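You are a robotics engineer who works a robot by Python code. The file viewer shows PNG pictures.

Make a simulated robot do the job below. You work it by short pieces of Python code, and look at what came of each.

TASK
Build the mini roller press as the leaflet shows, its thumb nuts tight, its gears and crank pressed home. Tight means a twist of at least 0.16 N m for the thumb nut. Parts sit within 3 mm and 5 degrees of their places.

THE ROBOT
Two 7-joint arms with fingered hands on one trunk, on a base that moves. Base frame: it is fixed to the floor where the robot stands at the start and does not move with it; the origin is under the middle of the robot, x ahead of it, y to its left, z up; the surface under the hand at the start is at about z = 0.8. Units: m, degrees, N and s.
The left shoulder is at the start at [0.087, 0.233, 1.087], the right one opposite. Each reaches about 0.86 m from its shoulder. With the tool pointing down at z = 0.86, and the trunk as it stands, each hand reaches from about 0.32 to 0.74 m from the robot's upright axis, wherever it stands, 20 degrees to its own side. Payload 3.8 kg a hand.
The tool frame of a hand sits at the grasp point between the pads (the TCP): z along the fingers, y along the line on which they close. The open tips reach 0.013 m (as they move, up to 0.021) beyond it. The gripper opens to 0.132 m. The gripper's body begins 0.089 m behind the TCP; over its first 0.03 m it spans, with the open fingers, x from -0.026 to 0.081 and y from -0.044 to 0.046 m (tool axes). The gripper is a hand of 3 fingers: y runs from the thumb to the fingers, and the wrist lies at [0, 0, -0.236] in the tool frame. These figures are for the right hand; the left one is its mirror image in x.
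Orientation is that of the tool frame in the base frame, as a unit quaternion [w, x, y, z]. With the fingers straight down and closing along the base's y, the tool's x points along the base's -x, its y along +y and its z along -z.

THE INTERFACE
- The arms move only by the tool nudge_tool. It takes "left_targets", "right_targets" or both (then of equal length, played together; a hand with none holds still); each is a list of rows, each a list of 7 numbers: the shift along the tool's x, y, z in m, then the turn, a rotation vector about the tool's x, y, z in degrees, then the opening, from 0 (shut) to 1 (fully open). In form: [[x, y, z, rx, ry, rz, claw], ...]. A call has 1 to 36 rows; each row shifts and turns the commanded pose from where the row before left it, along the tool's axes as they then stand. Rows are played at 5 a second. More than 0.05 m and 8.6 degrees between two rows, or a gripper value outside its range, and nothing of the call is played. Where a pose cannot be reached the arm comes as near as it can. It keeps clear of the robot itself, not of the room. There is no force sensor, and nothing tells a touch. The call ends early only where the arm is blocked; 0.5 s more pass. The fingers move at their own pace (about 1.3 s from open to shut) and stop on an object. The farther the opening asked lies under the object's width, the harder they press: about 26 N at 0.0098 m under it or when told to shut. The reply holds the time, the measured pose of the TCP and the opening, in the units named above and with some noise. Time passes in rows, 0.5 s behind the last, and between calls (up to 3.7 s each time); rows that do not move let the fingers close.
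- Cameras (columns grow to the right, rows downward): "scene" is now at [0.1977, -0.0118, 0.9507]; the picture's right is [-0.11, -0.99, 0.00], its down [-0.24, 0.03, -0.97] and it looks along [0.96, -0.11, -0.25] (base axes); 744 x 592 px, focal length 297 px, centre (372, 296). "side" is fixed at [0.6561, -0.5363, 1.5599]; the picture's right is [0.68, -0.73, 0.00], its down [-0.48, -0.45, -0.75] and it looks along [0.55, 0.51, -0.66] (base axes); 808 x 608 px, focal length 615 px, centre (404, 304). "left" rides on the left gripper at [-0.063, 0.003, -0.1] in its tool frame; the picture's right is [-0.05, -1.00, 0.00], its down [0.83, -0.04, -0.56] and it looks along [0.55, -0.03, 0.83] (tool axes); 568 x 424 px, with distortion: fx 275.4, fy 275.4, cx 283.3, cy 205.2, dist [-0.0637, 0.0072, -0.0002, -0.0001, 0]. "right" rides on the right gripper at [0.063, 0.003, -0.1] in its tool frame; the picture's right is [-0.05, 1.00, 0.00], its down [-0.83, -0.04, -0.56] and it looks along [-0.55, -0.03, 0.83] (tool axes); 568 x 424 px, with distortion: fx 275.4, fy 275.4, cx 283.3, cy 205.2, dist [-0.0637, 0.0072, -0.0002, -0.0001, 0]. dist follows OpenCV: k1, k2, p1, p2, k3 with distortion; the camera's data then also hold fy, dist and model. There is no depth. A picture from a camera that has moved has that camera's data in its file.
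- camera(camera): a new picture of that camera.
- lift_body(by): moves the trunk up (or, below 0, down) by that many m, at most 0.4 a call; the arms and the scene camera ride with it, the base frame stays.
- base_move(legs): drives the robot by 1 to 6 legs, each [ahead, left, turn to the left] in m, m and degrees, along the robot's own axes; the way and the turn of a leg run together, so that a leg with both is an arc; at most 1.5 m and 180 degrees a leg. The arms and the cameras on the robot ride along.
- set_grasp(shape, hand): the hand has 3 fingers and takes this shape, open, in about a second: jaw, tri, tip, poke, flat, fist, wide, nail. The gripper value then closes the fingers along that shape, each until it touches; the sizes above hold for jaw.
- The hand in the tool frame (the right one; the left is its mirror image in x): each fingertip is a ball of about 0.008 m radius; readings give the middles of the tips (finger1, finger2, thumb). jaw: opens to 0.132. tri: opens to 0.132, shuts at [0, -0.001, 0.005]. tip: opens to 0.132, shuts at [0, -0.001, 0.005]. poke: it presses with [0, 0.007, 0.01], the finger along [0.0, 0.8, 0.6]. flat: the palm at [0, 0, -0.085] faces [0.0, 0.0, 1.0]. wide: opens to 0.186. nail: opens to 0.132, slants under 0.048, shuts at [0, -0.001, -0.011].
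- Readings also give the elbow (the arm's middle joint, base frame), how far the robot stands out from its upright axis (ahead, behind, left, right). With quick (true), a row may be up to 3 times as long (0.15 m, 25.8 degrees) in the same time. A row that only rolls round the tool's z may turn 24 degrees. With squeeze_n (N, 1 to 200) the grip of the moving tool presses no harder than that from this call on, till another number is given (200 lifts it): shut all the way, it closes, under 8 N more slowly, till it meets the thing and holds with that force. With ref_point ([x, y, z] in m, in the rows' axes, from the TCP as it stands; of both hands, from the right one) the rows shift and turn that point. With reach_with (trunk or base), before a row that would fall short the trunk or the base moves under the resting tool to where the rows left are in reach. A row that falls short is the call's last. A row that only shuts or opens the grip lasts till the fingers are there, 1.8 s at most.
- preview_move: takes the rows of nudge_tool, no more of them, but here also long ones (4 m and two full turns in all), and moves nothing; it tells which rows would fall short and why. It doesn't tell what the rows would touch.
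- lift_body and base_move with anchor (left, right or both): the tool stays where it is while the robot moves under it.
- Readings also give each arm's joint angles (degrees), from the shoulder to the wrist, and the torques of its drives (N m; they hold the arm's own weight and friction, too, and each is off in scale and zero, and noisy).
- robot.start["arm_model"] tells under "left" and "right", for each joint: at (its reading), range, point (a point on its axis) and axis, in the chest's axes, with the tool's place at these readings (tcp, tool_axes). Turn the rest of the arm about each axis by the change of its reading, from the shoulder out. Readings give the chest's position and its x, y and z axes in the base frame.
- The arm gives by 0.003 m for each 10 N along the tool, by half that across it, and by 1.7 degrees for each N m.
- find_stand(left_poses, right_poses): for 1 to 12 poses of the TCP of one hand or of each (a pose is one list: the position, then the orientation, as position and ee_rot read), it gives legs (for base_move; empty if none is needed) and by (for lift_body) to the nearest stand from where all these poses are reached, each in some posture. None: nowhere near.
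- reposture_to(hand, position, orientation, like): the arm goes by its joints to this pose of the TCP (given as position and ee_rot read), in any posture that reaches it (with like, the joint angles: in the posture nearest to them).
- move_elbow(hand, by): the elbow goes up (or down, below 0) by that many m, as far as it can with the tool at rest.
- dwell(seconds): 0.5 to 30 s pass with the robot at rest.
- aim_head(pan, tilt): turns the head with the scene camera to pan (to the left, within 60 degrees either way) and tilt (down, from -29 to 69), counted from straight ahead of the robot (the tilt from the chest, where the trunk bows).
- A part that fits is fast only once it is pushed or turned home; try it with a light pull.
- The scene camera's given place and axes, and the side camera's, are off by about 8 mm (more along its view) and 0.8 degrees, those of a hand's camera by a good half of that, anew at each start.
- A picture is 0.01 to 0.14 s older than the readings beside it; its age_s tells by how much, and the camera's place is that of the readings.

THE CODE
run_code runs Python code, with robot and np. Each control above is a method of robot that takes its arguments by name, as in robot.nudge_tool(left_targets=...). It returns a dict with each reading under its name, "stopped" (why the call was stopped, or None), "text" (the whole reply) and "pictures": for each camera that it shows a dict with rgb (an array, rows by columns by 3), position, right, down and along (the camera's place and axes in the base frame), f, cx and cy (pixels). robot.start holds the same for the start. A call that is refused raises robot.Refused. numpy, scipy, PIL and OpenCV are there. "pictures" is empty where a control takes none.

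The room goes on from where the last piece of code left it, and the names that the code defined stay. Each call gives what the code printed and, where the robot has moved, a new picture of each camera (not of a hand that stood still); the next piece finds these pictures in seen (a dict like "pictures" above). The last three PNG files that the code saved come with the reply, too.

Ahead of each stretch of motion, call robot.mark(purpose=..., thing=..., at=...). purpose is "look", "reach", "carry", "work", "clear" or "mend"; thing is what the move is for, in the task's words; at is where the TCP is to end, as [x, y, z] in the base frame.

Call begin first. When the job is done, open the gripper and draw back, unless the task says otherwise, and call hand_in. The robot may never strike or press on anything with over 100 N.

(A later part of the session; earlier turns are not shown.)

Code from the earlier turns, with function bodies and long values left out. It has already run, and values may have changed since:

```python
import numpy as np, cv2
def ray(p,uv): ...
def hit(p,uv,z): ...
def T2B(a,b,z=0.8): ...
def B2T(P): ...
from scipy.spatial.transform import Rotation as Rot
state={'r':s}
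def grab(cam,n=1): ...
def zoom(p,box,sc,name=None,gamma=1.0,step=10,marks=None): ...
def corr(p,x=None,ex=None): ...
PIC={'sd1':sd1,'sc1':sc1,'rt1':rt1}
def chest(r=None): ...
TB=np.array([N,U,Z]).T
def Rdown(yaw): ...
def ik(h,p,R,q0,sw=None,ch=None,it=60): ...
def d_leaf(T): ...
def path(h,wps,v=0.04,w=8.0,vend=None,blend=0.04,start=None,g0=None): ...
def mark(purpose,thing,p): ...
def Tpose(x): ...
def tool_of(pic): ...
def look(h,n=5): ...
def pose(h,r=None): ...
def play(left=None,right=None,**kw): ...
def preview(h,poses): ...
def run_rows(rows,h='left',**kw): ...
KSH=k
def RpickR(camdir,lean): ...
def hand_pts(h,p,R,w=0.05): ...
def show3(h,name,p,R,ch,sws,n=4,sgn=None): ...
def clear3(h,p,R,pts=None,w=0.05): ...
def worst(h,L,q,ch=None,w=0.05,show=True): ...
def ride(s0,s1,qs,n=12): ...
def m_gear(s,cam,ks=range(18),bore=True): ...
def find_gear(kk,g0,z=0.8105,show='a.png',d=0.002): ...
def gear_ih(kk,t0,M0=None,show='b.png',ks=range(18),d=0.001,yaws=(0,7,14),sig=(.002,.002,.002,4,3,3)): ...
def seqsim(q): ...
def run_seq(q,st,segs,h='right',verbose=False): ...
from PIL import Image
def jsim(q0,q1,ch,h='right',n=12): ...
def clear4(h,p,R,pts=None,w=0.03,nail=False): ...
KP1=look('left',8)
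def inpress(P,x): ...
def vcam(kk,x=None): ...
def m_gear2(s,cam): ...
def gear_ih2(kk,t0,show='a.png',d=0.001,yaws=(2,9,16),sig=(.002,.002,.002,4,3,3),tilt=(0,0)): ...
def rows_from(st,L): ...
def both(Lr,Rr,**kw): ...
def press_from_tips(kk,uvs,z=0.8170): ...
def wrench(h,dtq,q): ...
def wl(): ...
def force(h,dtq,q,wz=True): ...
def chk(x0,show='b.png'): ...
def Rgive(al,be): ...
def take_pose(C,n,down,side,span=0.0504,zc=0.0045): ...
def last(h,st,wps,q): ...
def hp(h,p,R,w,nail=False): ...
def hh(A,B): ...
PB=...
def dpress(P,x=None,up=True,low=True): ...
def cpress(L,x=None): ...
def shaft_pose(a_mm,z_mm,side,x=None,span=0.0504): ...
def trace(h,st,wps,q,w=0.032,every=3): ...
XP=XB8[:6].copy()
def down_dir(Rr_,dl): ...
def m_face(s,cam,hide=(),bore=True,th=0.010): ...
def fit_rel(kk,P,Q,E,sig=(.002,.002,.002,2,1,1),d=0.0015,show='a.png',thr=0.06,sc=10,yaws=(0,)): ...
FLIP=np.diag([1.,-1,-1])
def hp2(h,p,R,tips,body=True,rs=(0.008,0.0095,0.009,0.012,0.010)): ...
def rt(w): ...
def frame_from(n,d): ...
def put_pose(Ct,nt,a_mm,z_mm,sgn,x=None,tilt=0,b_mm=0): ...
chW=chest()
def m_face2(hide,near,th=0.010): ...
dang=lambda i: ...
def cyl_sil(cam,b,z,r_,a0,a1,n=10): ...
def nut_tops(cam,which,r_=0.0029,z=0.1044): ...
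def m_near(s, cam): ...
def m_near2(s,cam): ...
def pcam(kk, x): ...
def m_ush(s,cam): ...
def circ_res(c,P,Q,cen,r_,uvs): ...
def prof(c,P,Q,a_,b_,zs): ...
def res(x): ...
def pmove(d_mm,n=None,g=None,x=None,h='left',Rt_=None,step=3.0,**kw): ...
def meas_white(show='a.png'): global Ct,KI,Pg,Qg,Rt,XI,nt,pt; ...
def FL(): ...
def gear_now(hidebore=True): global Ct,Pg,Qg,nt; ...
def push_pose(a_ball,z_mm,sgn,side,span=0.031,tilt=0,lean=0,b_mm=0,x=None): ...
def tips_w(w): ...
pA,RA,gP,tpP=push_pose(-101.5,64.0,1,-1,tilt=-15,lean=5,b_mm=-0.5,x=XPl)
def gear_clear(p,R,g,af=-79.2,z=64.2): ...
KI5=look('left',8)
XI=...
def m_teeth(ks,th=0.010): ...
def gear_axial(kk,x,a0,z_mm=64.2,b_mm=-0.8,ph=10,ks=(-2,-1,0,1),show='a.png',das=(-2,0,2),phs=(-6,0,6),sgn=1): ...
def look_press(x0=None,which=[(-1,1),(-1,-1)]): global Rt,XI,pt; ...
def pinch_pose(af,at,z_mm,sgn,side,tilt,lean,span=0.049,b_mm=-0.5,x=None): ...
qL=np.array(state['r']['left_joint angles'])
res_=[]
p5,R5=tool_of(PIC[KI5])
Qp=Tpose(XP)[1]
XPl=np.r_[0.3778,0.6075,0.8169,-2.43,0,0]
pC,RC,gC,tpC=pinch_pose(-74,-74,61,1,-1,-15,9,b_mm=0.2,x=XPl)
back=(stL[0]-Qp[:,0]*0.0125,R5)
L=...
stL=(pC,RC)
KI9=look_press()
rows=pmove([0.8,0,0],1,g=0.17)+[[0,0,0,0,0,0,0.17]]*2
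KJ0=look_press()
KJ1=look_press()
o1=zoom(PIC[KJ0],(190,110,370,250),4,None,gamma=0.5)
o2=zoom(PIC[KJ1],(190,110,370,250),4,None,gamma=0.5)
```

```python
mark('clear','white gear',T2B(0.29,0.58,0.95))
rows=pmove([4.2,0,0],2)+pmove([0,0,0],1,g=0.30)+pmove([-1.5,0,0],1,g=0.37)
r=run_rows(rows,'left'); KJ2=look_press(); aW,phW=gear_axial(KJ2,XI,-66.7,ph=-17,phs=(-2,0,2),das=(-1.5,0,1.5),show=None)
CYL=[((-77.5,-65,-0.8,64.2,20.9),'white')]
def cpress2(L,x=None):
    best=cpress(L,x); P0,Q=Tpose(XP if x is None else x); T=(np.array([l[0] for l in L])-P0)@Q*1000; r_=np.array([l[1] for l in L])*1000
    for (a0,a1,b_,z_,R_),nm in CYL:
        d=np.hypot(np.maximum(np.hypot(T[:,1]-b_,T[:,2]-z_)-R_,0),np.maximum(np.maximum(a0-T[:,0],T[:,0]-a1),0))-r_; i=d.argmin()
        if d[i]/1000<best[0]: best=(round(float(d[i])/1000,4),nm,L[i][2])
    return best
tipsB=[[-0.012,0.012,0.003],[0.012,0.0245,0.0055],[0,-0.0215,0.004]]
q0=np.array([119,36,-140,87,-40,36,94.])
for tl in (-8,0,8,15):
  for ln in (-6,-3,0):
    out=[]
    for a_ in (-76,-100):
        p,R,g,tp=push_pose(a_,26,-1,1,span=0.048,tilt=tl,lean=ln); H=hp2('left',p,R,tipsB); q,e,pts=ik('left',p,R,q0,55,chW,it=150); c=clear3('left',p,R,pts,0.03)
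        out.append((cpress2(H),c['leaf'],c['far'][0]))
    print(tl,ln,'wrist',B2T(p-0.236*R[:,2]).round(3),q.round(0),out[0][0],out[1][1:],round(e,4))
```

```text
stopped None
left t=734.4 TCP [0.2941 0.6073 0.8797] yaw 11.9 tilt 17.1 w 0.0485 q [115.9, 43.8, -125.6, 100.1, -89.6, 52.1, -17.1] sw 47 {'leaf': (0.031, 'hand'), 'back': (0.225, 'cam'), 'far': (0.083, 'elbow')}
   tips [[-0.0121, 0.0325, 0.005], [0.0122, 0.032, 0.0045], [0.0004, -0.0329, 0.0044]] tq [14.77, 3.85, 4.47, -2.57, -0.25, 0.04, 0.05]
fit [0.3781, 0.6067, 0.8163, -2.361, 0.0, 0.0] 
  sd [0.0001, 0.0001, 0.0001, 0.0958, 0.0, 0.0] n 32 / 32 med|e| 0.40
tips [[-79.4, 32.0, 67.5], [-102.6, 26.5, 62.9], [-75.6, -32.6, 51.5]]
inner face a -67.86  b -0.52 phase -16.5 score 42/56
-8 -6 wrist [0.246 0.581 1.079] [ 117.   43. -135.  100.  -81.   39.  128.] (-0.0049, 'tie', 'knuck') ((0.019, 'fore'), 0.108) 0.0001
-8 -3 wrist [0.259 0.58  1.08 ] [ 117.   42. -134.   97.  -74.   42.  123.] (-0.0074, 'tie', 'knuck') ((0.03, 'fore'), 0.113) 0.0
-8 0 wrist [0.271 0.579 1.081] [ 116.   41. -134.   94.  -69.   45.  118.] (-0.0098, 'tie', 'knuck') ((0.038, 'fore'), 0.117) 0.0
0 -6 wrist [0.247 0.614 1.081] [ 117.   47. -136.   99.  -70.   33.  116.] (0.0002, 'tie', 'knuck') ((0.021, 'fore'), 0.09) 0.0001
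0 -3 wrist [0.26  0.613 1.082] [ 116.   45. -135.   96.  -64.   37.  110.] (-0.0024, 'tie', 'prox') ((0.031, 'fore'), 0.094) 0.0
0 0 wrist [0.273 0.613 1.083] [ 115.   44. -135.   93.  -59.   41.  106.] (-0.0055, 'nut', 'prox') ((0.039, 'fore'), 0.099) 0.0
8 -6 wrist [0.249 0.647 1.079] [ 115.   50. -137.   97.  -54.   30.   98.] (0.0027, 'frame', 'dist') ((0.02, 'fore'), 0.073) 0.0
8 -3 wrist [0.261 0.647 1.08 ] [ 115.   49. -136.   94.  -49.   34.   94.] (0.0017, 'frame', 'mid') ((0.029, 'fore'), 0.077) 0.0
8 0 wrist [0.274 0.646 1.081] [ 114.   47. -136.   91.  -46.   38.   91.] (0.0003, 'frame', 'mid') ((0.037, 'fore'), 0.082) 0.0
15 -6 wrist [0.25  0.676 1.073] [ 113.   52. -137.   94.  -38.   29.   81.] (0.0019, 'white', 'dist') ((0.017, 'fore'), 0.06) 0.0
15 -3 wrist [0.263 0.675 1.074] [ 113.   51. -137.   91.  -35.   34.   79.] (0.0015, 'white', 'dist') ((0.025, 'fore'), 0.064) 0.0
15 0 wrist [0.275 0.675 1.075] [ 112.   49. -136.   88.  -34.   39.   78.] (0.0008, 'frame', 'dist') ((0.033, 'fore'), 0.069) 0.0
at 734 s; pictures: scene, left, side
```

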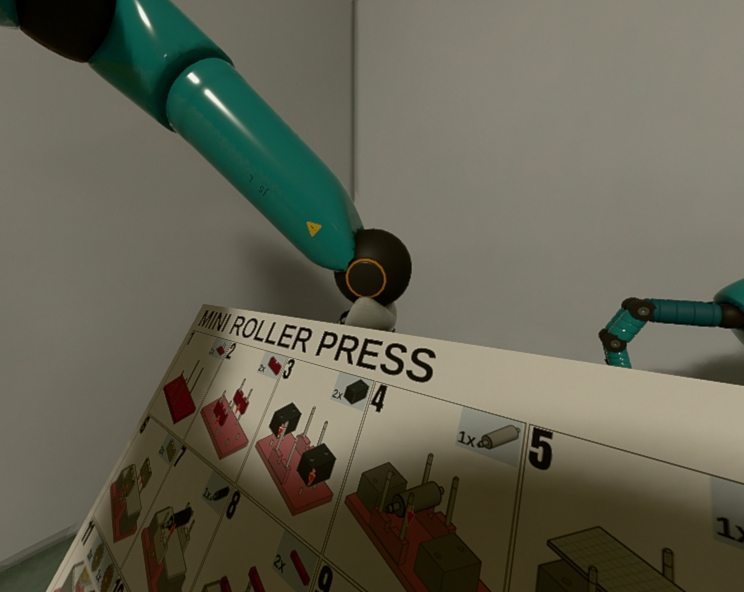

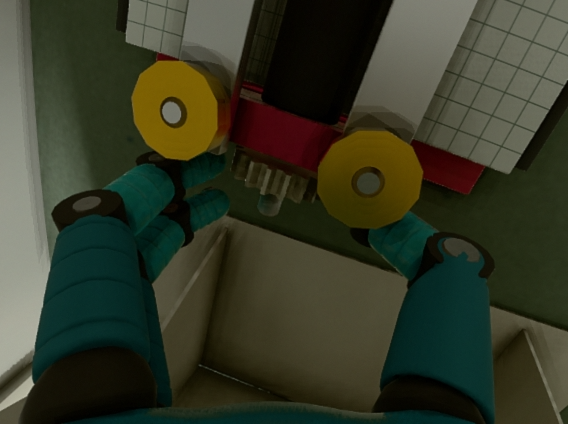

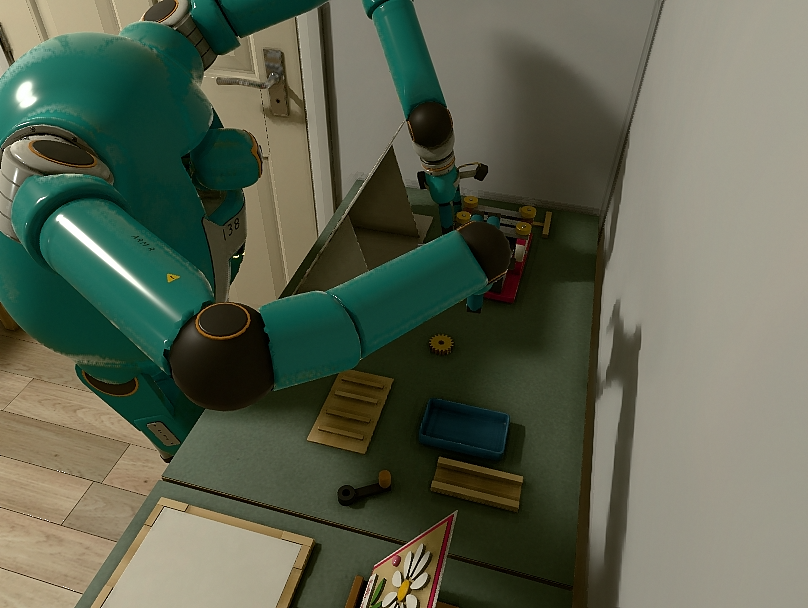

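```python
p,R,g,tp=push_pose(-100,26,-1,1,span=0.048,tilt=9,lean=-3); print([ (n,B2T(c_).round(3)) for c_,r_,n in hand_pts('left',p,R) if n in('cam','camarm')])
ps=grab('side',6); cs=corr(ps)
zoom(ps,(265,90,445,355),4,'a.png',gamma=0.55)
zoom(PIC[KP1],(170,210,330,420),5,'b.png',gamma=0.5)
zoom(PIC[KSH],(0,0,200,100),6,'c.png',gamma=0.6)
```

```text
[('cam', array([0.201, 0.647, 0.947])), ('camarm', array([0.223, 0.643, 0.966]))]
at 734 s; pictures: a.png, b.png, c.png
```

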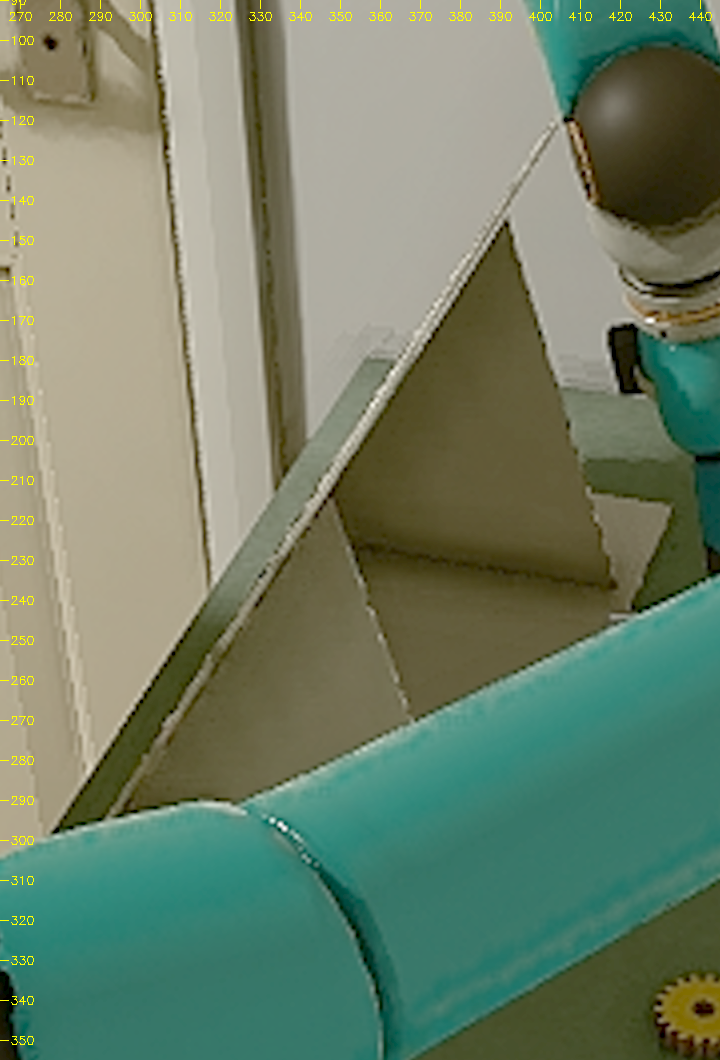

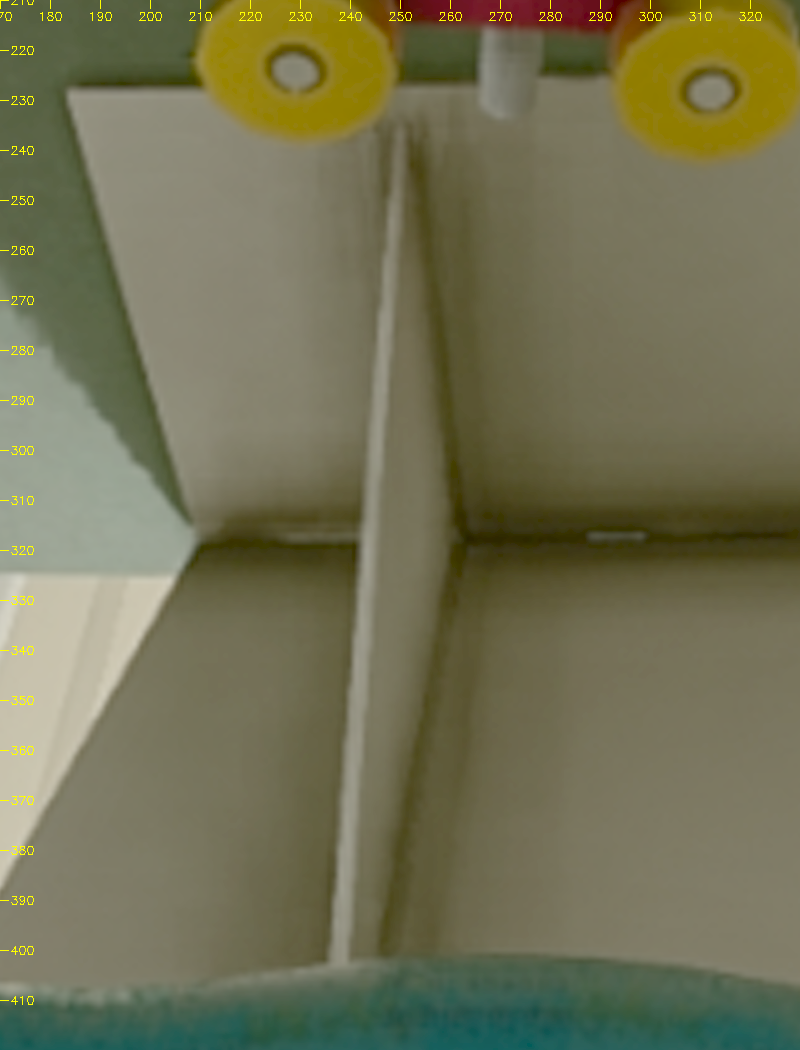

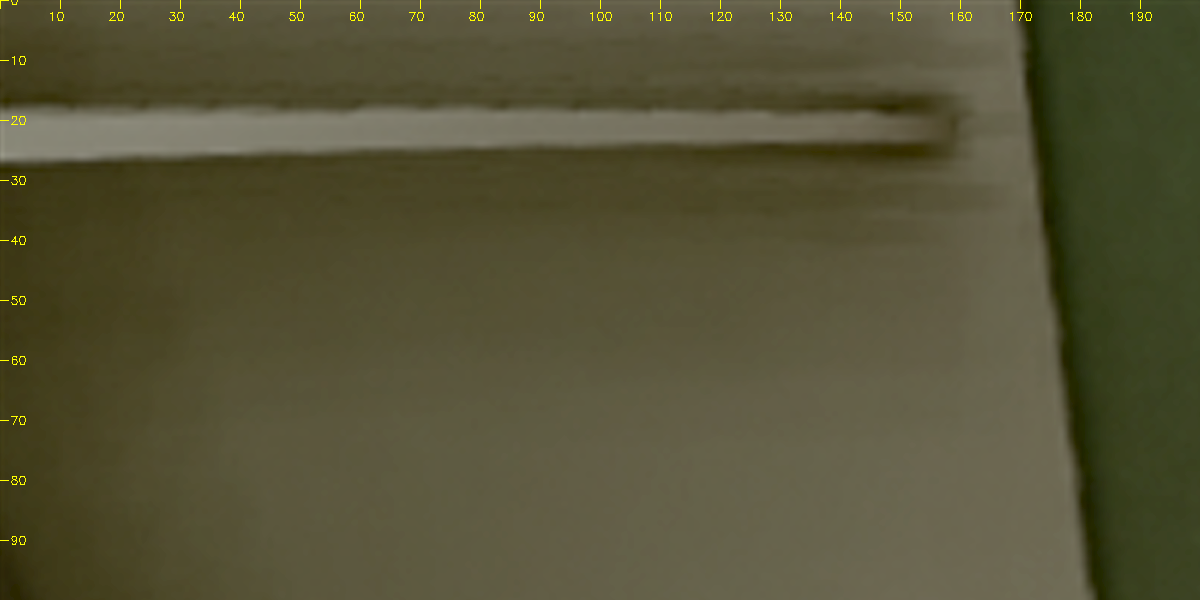

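```python
def hit_b(c,uv,b_):
    o=B2T(c['position']); d=B2T(c['position']+ray(c,uv))-o; return o+d*(b_-o[1])/d[1]
c=corr(PIC[KP1]); print('foot end',B2T(hit(c,(250.5,235),0.803)).round(4)); print('KSH',B2T(hit(corr(PIC[KSH]),(158,21.3),0.803)).round(4))
for uv in [(418.5,237),(391.5,145)]: print(hit_b(cs,uv,0.653).round(4))
GA=np.array([0.223,0.803]); GB=hit_b(cs,(391.5,145),0.653)[[0,2]]
_d_leaf0=d_leaf
def d_leaf(T):
    T=np.atleast_2d(T); d=_d_leaf0(T); P=T[:,[0,2]]; e=GB-GA; t=np.clip((P-GA)@e/(e@e),0,1); nrm=np.array([e[1],-e[0]])/np.linalg.norm(e)
    dist=np.linalg.norm(P-GA-t[:,None]*e,axis=1); inside=((P-GA)@nrm<0)&(P[:,1]<GB[1])&(P[:,1]>0.8)&(P[:,0]>0.04+(P[:,1]-0.803)*0.555)
    dist=np.where(inside,0,dist)
    for b_ in(0.399,0.653): d=np.minimum(d,np.hypot(dist,np.maximum(np.abs(T[:,1]-b_)-0.002,0)))
    d=np.minimum(d,np.linalg.norm(np.maximum(np.maximum(np.array([0.04,0.315,0.8])-T,T-np.array([0.2315,0.737,0.803])),0),axis=1))
    return d
for tl in (5,9):
  for ln in (-3,0):
    for a_ in (-100,-117):
        p,R,g,tp=push_pose(a_,26,-1,1,span=0.048,tilt=tl,lean=ln); H=hand_pts('left',p,R,0.03); T=B2T(np.array([l[0] for l in H])); d=d_leaf(T)-np.array([l[1] for l in H]); print(tl,ln,a_,d.min().round(3),H[d.argmin()][2])
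```

```text
foot end [0.2187 0.6529 0.803 ]
KSH [0.2189 0.6491 0.803 ]
[0.2188 0.653  0.8016]
[0.1605 0.653  1.0038]
5 -3 -100 0.006 cam
5 -3 -117 -0.006 cam
5 0 -100 0.013 cam
5 0 -117 -0.002 cam
9 -3 -100 0.004 cam
9 -3 -117 -0.012 cam
9 0 -100 0.01 cam
9 0 -117 -0.006 cam
at 734 s; pictures: none, as the robot has not moved
```

```python
qR=np.array(state['r']['right_joint angles'],float); chW=chest()
RB=RpickR(200.4,0); PBg=T2B(0.3352,0.352,0.8105)
LR=path('right',[(T2B(0.345,0.35,0.91),Rot.from_rotvec(0.8*Rot.from_matrix(RB@pose('right')[1].T).as_rotvec()).as_matrix()@pose('right')[1],0.35),(PBg+[0,0,0.02],RB,0.35)],v=0.022,w=6,vend=0.005,blend=0.04)
worst('right',LR,qR,w=0.046)
A=hp('left',*pose('left'),0.048); print(min(hh(A,hp('right',p,R,0.046,True)) for p,R,g in LR))
if preview('right',LR):
    mark('reach','brass gear',T2B(0.3352,0.352,0.797)); r=play(right=LR)
    KB1=look('right',8); XB_=find_gear(KB1,(0.3352,0.352),show='a.png',d=0.002); print(XB_[:4])
```

```text
13 rows q [ 92.  38. -94.  86.  91. -68. -30.] max|q| [ 94.  62.  94.  93. 124.  68.  52.] sw 17 {'leaf': (0.076, 'tip', 12), 'back': (0.147, 'wrist', 0), 'far': (0.435, 'knuck', 12), 'table': (0.017, 'tip', 12)}
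(0.1224, 'knuck', 'knuck')
preview: every row is in reach
["right joints allow a turn about the tool's z of: [200.0, -140.0]"]
right t=737.4 TCP [0.3337 0.3525 0.8308] yaw 20.5 tilt 0.1 w 0.043 q [91.3, 37.8, -93.4, 86.0, 90.7, -67.9, -29.7] sw 16 {'leaf': (0.077, 'fing'), 'back': (0.208, 'fore'), 'far': (0.439, 'fing')}
   tips [[0.0115, 0.0311, -0.0109], [-0.0115, 0.0309, -0.0105], [-0.0005, -0.0318, -0.0119]] tq [16.99, 3.59, 6.82, -1.27, -0.11, 0.2, 0.08]
   err mm [-1.5  0.5  0.3] deg [-0.11  0.04 -0.05]
fit [0.3343, 0.3542, 0.8116, 15.4205, 0.0, 0.0, 0.0209, 0.0173, 0.005, 0.0009, 0.002] 
  sd [0.0001, 0.0, 0.0002, 0.091, 0.0, 0.0, 0.0, 0.0, 0.0, 0.0, 0.0] n 136 / 136 med|e| 0.14
[ 0.33431829  0.35415699  0.81164108 15.42053828]
at 737 s; pictures: scene, right, side, a.png
```

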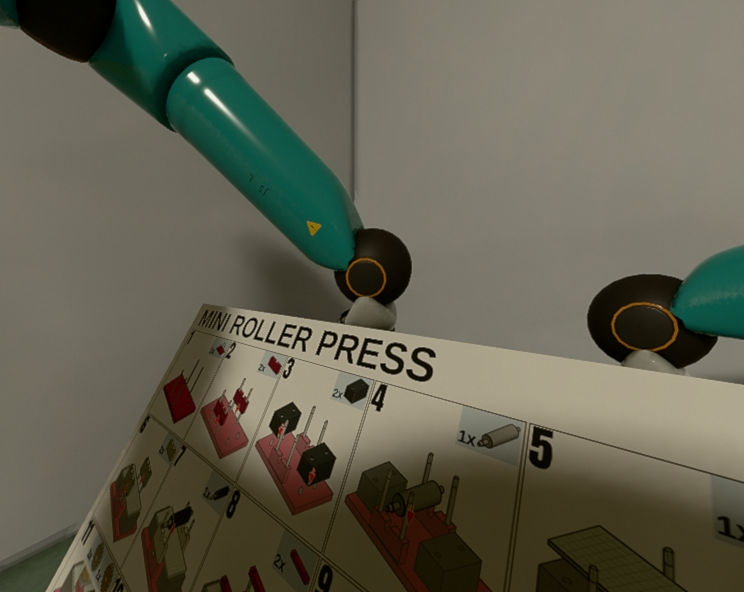

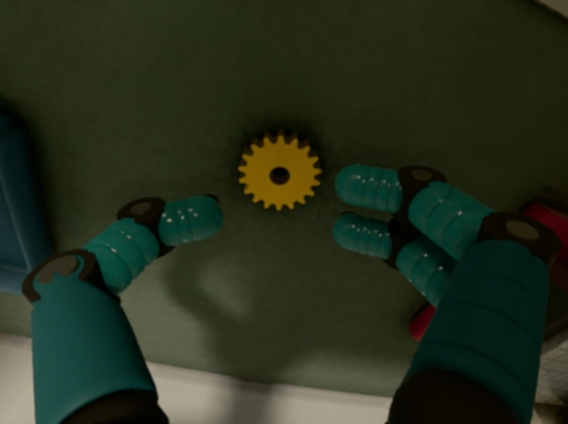

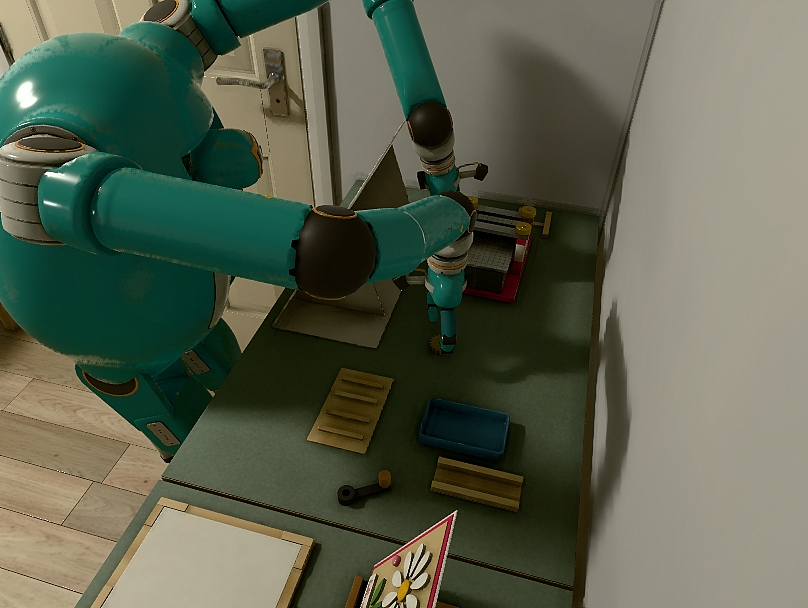

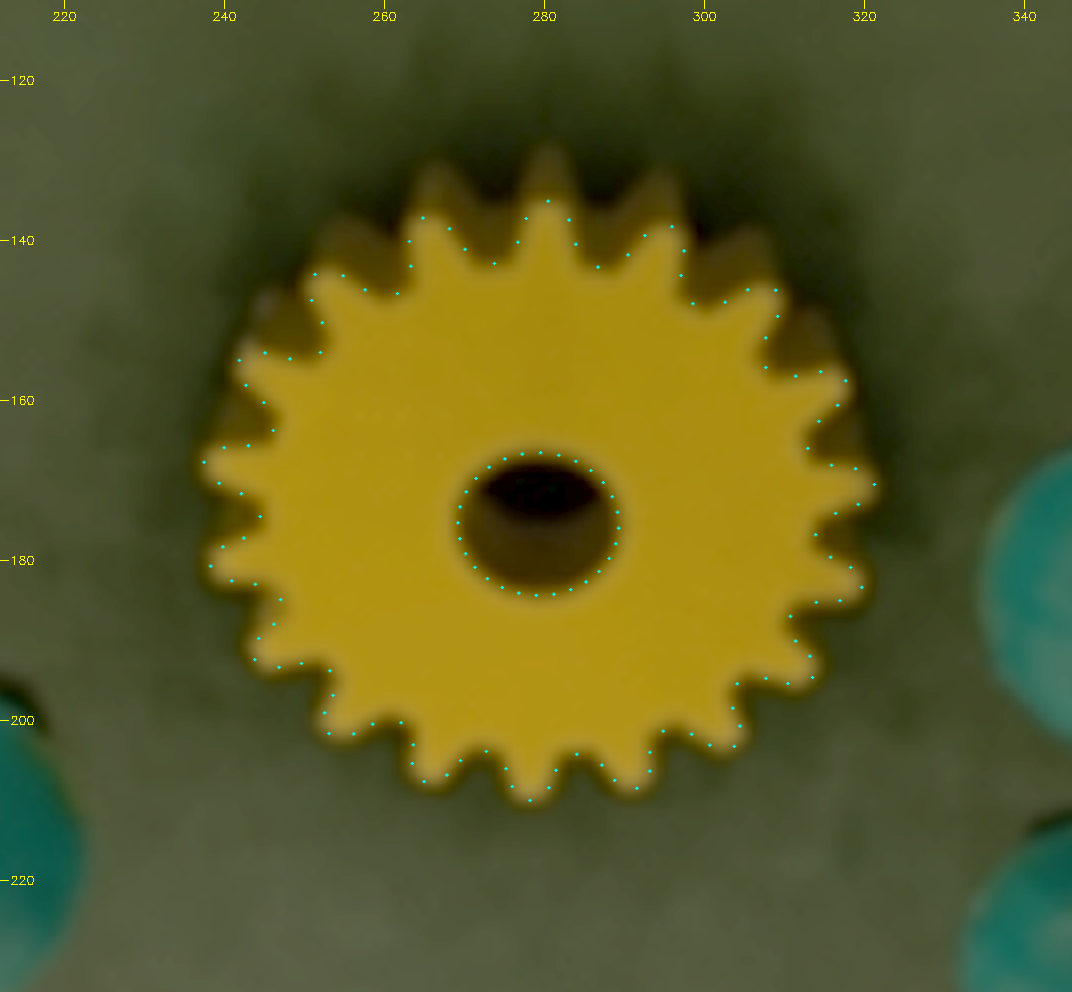

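```python
pr_,Rr_2=tool_of(PIC[KB1]); t=Rr_2.T@(Tpose(XB_)[0]-pr_); print((t*1000).round(1))
d=t-np.array([-0.0005,0.0008,-0.0135]); print((d*1000).round(1),B2T(pr_+Rr_2@d))
rows=[list(map(float,np.r_[d[:2]*fxy,d[2]*fz]))+[0,0,0,0.35] for fxy,fz in ((0.4,0.2),(0.4,0.28),(0.2,0.24),(0,0.16),(0,0.08),(0,0.04))]+[[0,0,0,0,0,0,0]]*3
r=run_rows(rows,'right',squeeze_n=16)
mark('carry','brass gear',T2B(0.37,0.38,0.955))
r=run_rows([[0,0,-0.007,0,0,0,0]]*4,'right')
KB2=look('right',8); GB_=gear_ih2(KB2,(-0.0005,0.0013,-0.0135),yaws=(-5,0,5,10),show='a.png')
```

```text
[-0.8  1.  19.4]
[-0.3  0.2 32.9] [0.33414789 0.35326917 0.79813838]
stopped None
right t=740.5 TCP [0.3345 0.3531 0.7974] yaw 20.5 tilt 0.3 w 0.0247 q [89.1, 35.4, -95.5, 82.9, 89.3, -64.9, -30.3] sw 17 {'leaf': (0.076, 'fing'), 'back': (0.207, 'hand'), 'far': (0.441, 'fing')}
   tips [[0.0127, 0.0195, -0.0109], [-0.0114, 0.0182, -0.0112], [0.0001, -0.0255, -0.0114]] tq [16.97, 3.3, 6.53, -0.63, 0.03, 0.0, -0.05]
stopped None
right t=741.8 TCP [0.3347 0.3533 0.8256] yaw 20.5 tilt 0.3 w 0.0238 q [91.2, 37.4, -94.0, 85.5, 90.7, -67.2, -29.7] sw 17 {'leaf': (0.08, 'fing'), 'back': (0.207, 'hand'), 'far': (0.441, 'fing')}
   tips [[0.0125, 0.0185, -0.0107], [-0.0114, 0.0182, -0.0112], [0.0001, -0.0255, -0.0114]] tq [16.98, 2.85, 7.47, -0.52, 0.01, 0.07, 0.0]
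fit [0.2999, 0.2995, 0.9117, -7.1931, -0.7055, -0.6] 
  sd [0.0002, 0.0001, 0.0003, 0.2275, 0.3642, 0.5526] n 66 / 69 med|e| 0.13
gear in tool [  0.06  -0.54 -11.74] axis x/z,y/z deg -0.6 -0.7 score 0.93
at 742 s; pictures: scene, right, side, a.png
```

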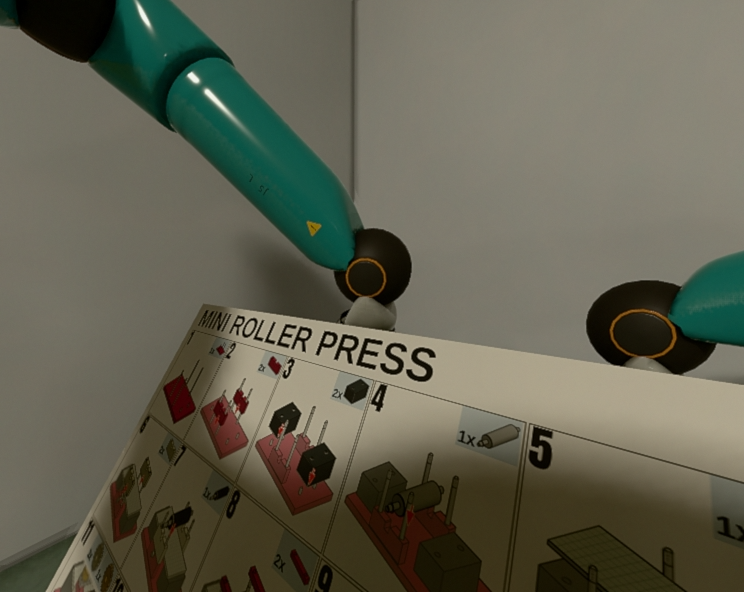

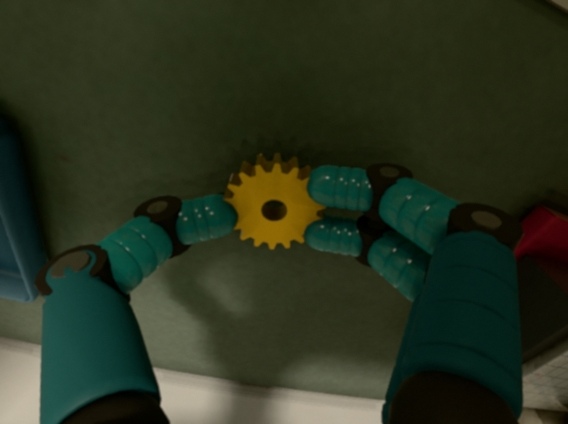

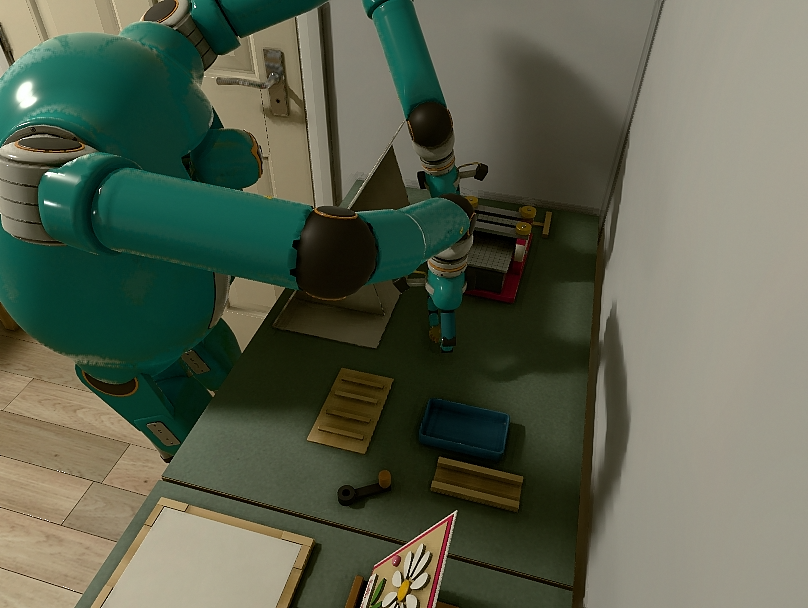

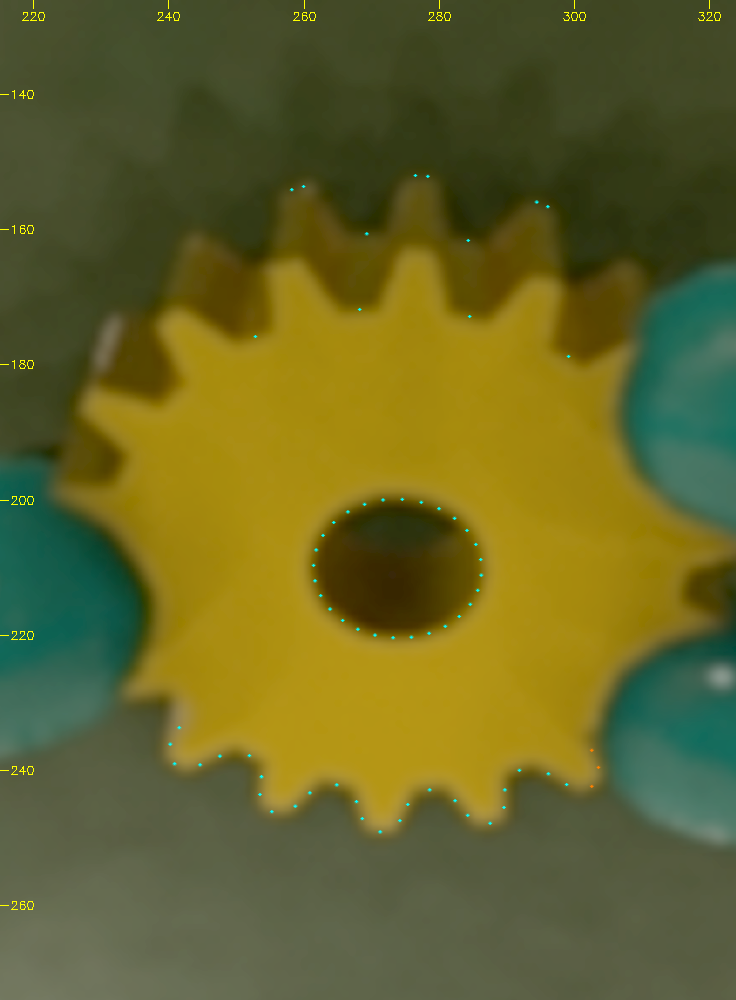

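```python
KB3=look('right',8); GB2=gear_ih2(KB3,GB_[0],yaws=(-7,),show=None,tilt=(-0.7,-0.6),d=0.0005)
GW=GB2; GC=GW[0]+GW[1]@np.array([0,0,-0.005]); GN=-GW[1][:,2]
DL=-4
Rr=Rgive(50,95); CH=T2B(0.37,0.38,0.96); pr=CH-Rr@GC; nG=Rr@GN
pl,Rl=take_pose(CH,nG,down_dir(Rr,DL),-1); pre=pl-0.04*Rl[:,2]+0.012*nG
qR=np.array(state['r']['right_joint angles'],float); qL=np.array(state['r']['left_joint angles'],float); chW=chest()
LR=path('right',[(T2B(0.345,0.355,0.89),Rot.from_rotvec(0.25*Rot.from_matrix(Rr@pose('right')[1].T).as_rotvec()).as_matrix()@pose('right')[1],0),(pr,Rr,0)],v=0.016,w=5,vend=0.005,blend=0.03)
p0,R0=pose('left'); sl=lambda f:Rot.from_rotvec(f*Rot.from_matrix(Rl@R0.T).as_rotvec()).as_matrix()@R0
LL=path('left',[(p0+TB@np.array([-0.008,-0.006,0.035]),Rot.from_rotvec(0.4*Rot.from_matrix(Rdown(14)@R0.T).as_rotvec()).as_matrix()@R0,0.37),(T2B(0.295,0.585,0.965),Rdown(25),0.42),(T2B(0.345,0.50,1.0),sl(0.75),0.5),(pre,Rl,0.5)],v=0.022,w=6.5,vend=0.006,blend=0.03)
worst('right',LR,qR,w=0.03); worst('left',LL,qL,w=0)
n=max(len(LL),len(LR)); print([hh(hp('left',*LL[min(i,len(LL)-1)][:2],LL[min(i,len(LL)-1)][2]*0.132),hp('right',*LR[min(i,len(LR)-1)][:2],0.026,True))[0] for i in range(n)])
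print([cpress2(hp2('left',p,R,tips_w(g*0.132)))[0] for p,R,g in LL[:14]]); print(preview('left',LL),preview('right',LR))
```

```text
fit [0.2999, 0.2995, 0.9118, -7.2058, -0.6722, -0.6022] 
  sd [0.0002, 0.0001, 0.0003, 0.2277, 0.3688, 0.5511] n 66 / 69 med|e| 0.13
gear in tool [  0.07  -0.53 -11.76] axis x/z,y/z deg -0.6 -0.7 score 0.91
14 rows q [ 74.  58. -68.  93. 118. -43. -48.] max|q| [ 92.  58.  94.  93. 118.  67.  48.] sw 0 {'leaf': (0.08, 'tip', 0), 'back': (0.161, 'wrist', 12), 'far': (0.437, 'knuck', 0), 'table': (0.019, 'tip', 0)}
21 rows q [ 110.   44. -109.   80.  -23.   42.   28.] max|q| [118.  51. 126. 100.  90.  66.  29.] sw 34 {'leaf': (0.043, 'hand', 0), 'back': (0.162, 'knuck', 20), 'far': (0.078, 'elbow', 4), 'table': (0.069, 'tip', 0)}
[0.1282, 0.1312, 0.1321, 0.1314, 0.129, 0.1239, 0.1179, 0.1128, 0.1087, 0.1055, 0.0999, 0.095, 0.0893, 0.0841, 0.0771, 0.0668, 0.0532, 0.0339, 0.0179, 0.0095, 0.007]
[0.0054, 0.0055, 0.006, 0.0154, 0.031, 0.0406, 0.041, 0.0406, 0.0416, 0.0439, 0.0475, 0.0524, 0.059, 0.0671]
preview: every row is in reach
preview: every row is in reach
True True
at 742 s; pictures: scene, side
```

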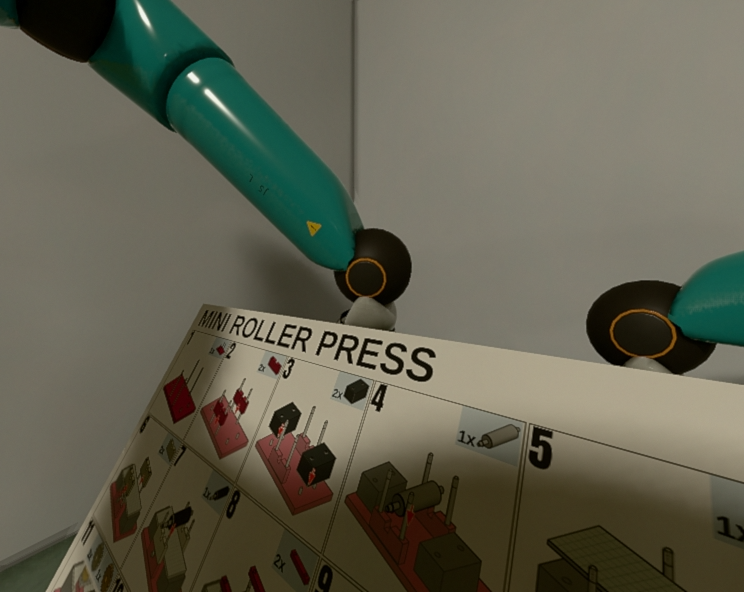

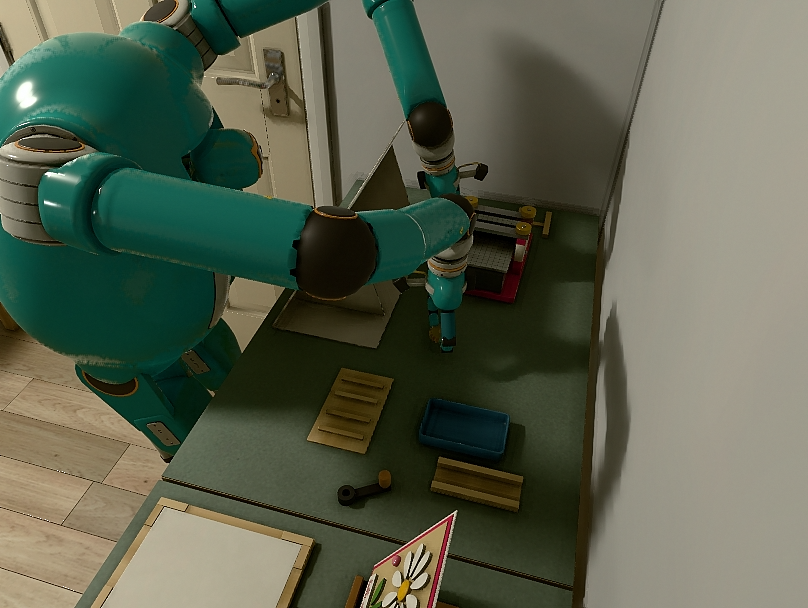

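```python
mark('carry','brass gear',pr)
r=play(left=LL,right=LR)
KH1=look('left',8); KH1r=look('right',12)
GW=gear_ih2(KH1r,GW[0],show=None,yaws=(-7,),tilt=(-0.7,-0.6),d=0.0007)
pR_,RR_=tool_of(PIC[KH1r])
Pf=pR_+RR_@(GW[0]+GW[1]@np.array([0,0,-0.010])); Qf=RR_@GW[1]@FLIP
cl_=corr(PIC[KH1]); camd=Qf.T@(cl_['position']-Pf); az=np.degrees(np.arctan2(camd[1],camd[0])); print(az)
hide=[i for i in range(18) if 15<abs((20*i-az+180)%360-180)<50]
pt,Rt=tool_of(PIC[KH1])
P1,Q1=fit_rel(KH1,Pf+Rt@np.array([-0.001,-0.0012,0.0018]),Qf,m_face(None,None,hide),d=0.002)
print('shift in left tool',(Rt.T@(P1-Pf)*1000).round(1),'turn',np.degrees(Rot.from_matrix(Rt.T@Q1@Qf.T@Rt).as_rotvec()).round(1))
zoom(PIC[KH1r],(290,0,410,80),10,'b.png',gamma=0.55)
```

```text
["left joints allow a turn about the tool's z of: [220.0, -180.0]", "right joints allow a turn about the tool's z of: [250.0, -130.0]"]
left t=746.4 TCP [0.3657 0.4132 0.9914] yaw 107.5 tilt 41.1 w 0.0643 q [109.3, 44.1, -107.8, 79.6, -24.2, 42.5, 28.9] sw 33 {'leaf': (0.107, 'fore'), 'back': (0.159, 'fing'), 'far': (0.075, 'elbow')}
   tips [[-0.0114, 0.0399, 0.0045], [0.0111, 0.0399, 0.0055], [-0.0001, -0.0414, 0.0036]] tq [15.87, 4.65, 6.6, -2.68, 0.35, -0.32, -0.05]
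   err mm [0.2 0.1 1.4] deg [-0.14  0.15 -0.01]
right t=746.4 TCP [0.3688 0.3841 0.9556] yaw 4.4 tilt 50.1 w 0.0238 q [74.0, 57.7, -68.0, 92.3, 118.3, -43.3, -48.2] sw 0 {'leaf': (0.11, 'cam'), 'back': (0.156, 'fore'), 'far': (0.434, 'fing')}
   tips [[0.0125, 0.0185, -0.0107], [-0.0114, 0.0182, -0.0112], [0.0001, -0.0255, -0.0114]] tq [15.08, 4.85, 9.0, 0.47, 0.47, 0.78, 0.02]
   err mm [-0.8 -1.4 -0.5] deg [-0.07 -0.09  0.38]
fit [0.2999, 0.2992, 0.9114, -6.8115, 0.3454, -1.5874] 
  sd [0.0002, 0.0001, 0.0003, 0.2696, 0.4028, 0.5544] n 67 / 69 med|e| 0.24
gear in tool [  0.09  -0.75 -11.35] axis x/z,y/z deg 0.5 -1.5 score 0.88
-105.80475283052057
fit [0.3002, 0.3015, 0.898, 0.1437, 0.7977, 1.4903] 
  sd [0.0002, 0.0008, 0.0003, 0.6528, 0.3076, 0.3207] n 66 / 84 med|e| 0.27
shift in left tool [ 0.9 -0.6  3.3] turn [ 0.2 -1.3  1.1]
at 746 s; pictures: scene, right, left, side, a.png, b.png
```

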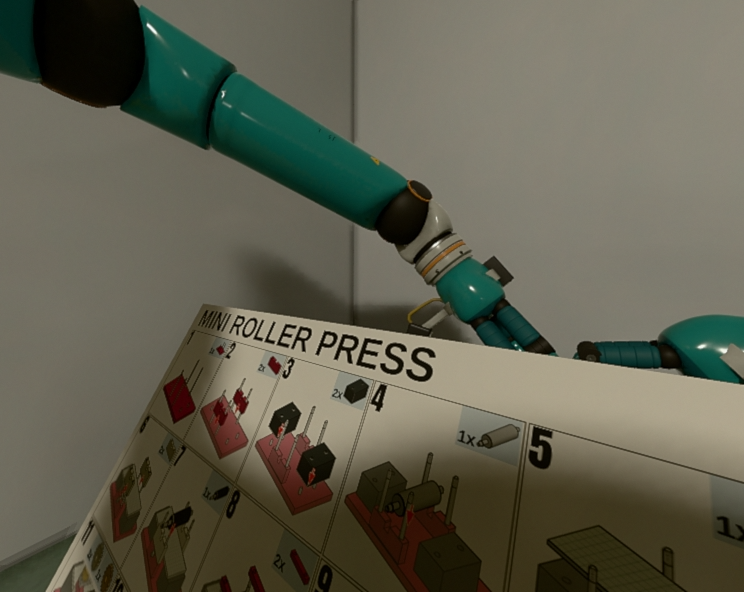

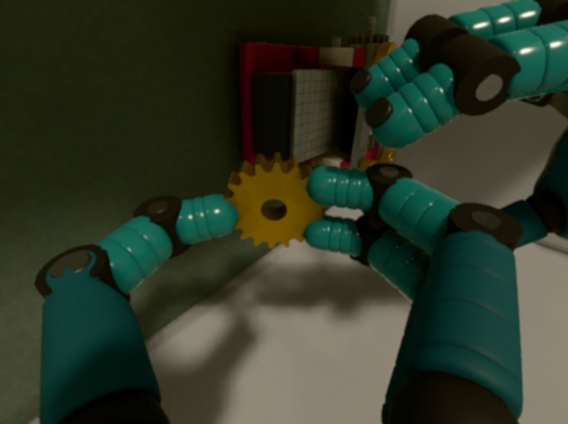

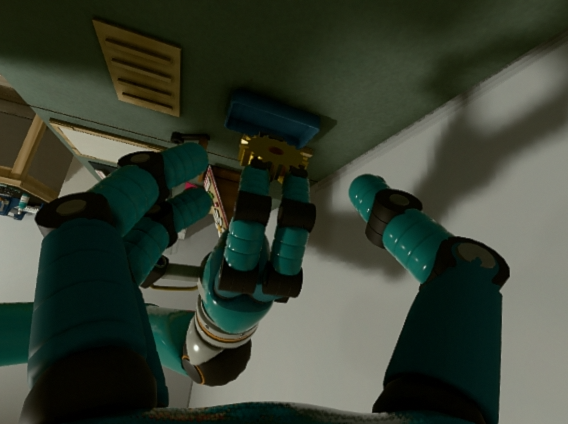

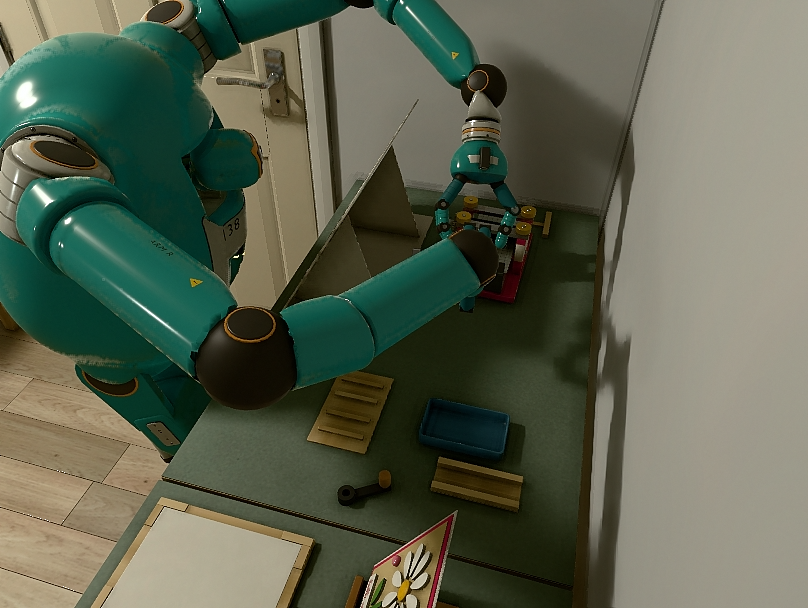

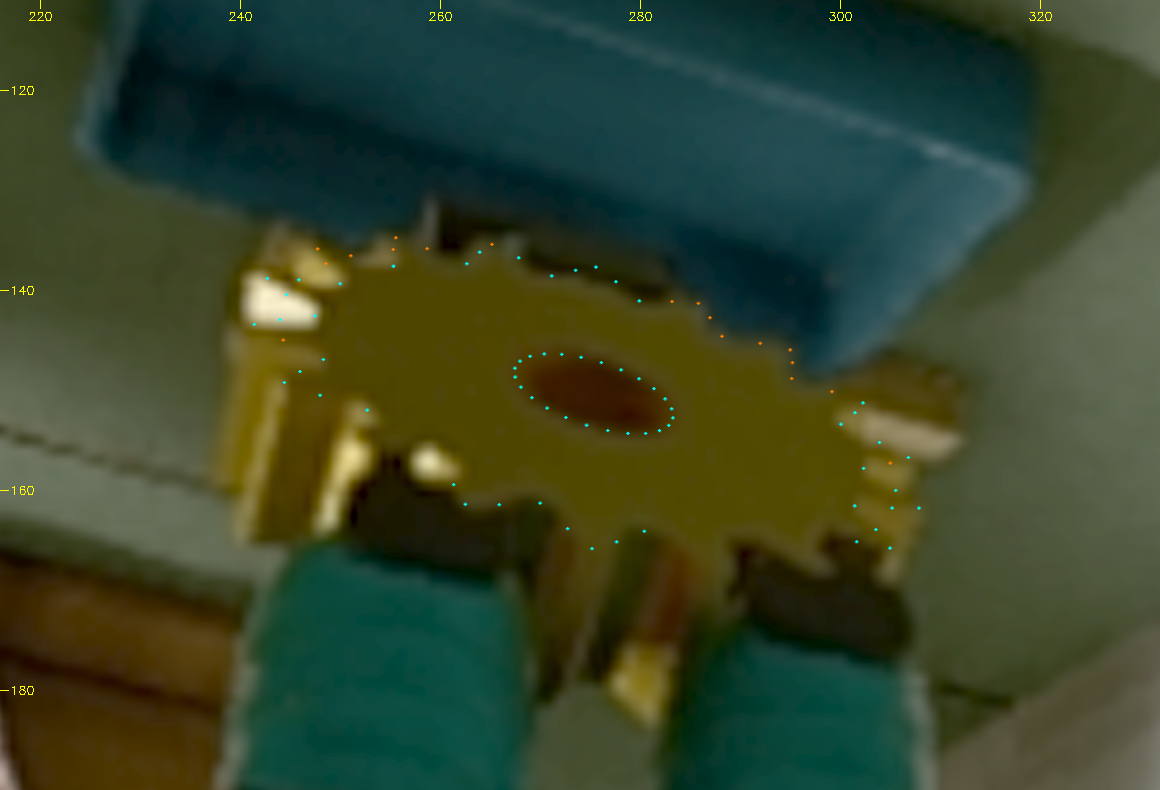

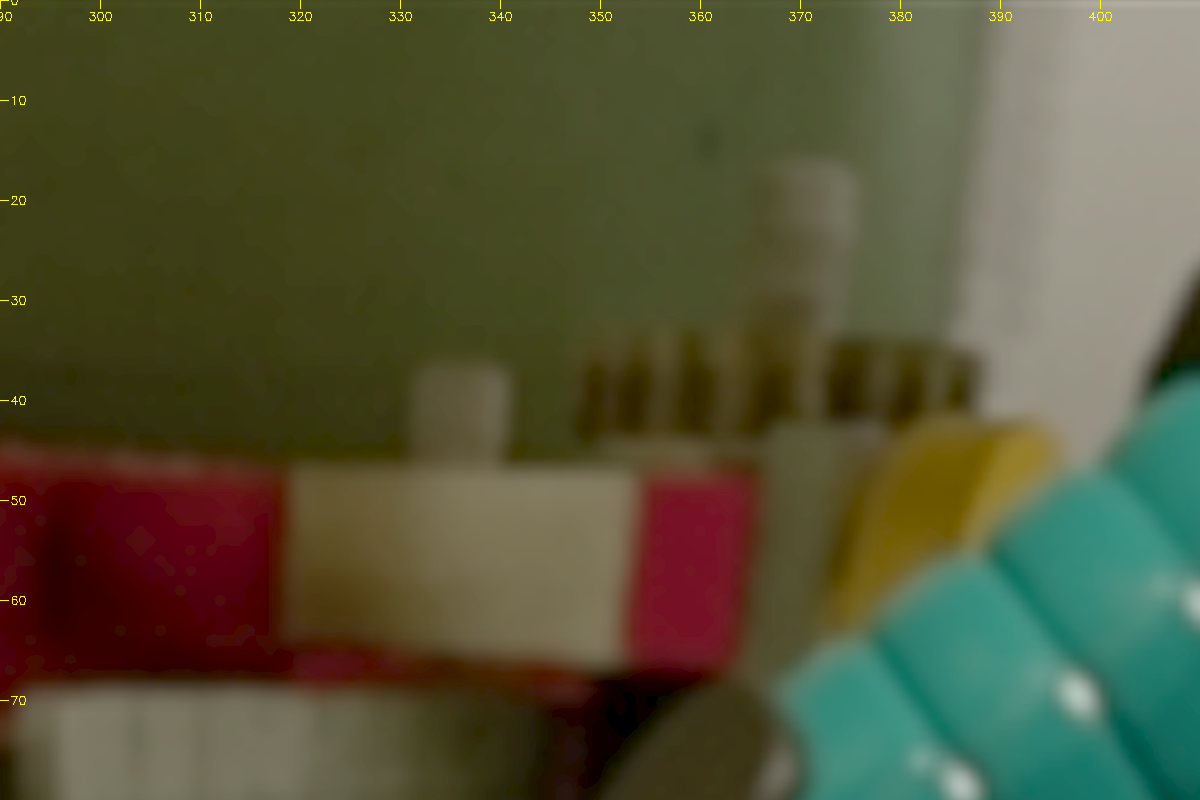

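```python
KBS=KH1r
Cg=Pf+Rt@np.array([0.0,-0.0003,0.0016])-Qf[:,2]*0.005; nG=0.5*(Qf[:,2]+Q1[:,2]); nG/=np.linalg.norm(nG)
pl,Rl=take_pose(Cg,nG,down_dir(RR_,DL),-1)
mark('reach','brass gear',pl)
LL=path('left',[(pl-0.012*Rl[:,2]+0.002*nG,Rl,0.47),(pl,Rl,0.42)],v=0.01,vend=0.003,blend=0.008,start=(pt,Rt))
r=run_rows(rows_from((pt,Rt),LL),'left')
KH2=look('left',8); KH2r=look('right',5)
pt,Rt=tool_of(PIC[KH2]); pR_,RR_=tool_of(PIC[KH2r])
Pf=pR_+RR_@(GW[0]+GW[1]@np.array([0,0,-0.010])); Qf=RR_@GW[1]@FLIP
P1,Q1=fit_rel(KH2,Pf+Rt@np.array([0,-0.0003,0.0016]),Qf,m_face(None,None,hide),d=0.0015)
print('shift in left tool',(Rt.T@(P1-Pf)*1000).round(1),'turn',np.degrees(Rot.from_matrix(Rt.T@Q1@Qf.T@Rt).as_rotvec()).round(1))
print('centre in left tool',(Rt.T@(P1-Q1[:,2]*0.005-pt)*1000).round(1),'n',(Rt.T@Q1[:,2]).round(3))
```

```text
stopped None
left t=748.0 TCP [0.371  0.3751 0.9653] yaw 107.9 tilt 40.8 w 0.0563 q [109.1, 37.6, -109.8, 77.0, -22.2, 38.7, 29.5] sw 35 {'leaf': (0.092, 'fore'), 'back': (0.157, 'fing'), 'far': (0.105, 'elbow')}
   tips [[-0.0113, 0.036, 0.0047], [0.0119, 0.0366, 0.0066], [0.0001, -0.0368, 0.0038]] tq [15.79, 4.49, 6.27, -3.02, 0.37, -0.26, -0.02]
fit [0.3003, 0.2997, 0.8973, 0.9064, 0.6724, 1.3413] 
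  sd [0.0001, 0.0004, 0.0002, 0.2529, 0.1969, 0.209] n 78 / 84 med|e| 0.21
shift in left tool [2.7 0.  1.4] turn [-0.6 -1.4  0.9]
centre in left tool [-7.  -0.   3.9] n [-0.97  -0.244 -0.008]
at 748 s; pictures: scene, left, side, a.png
```

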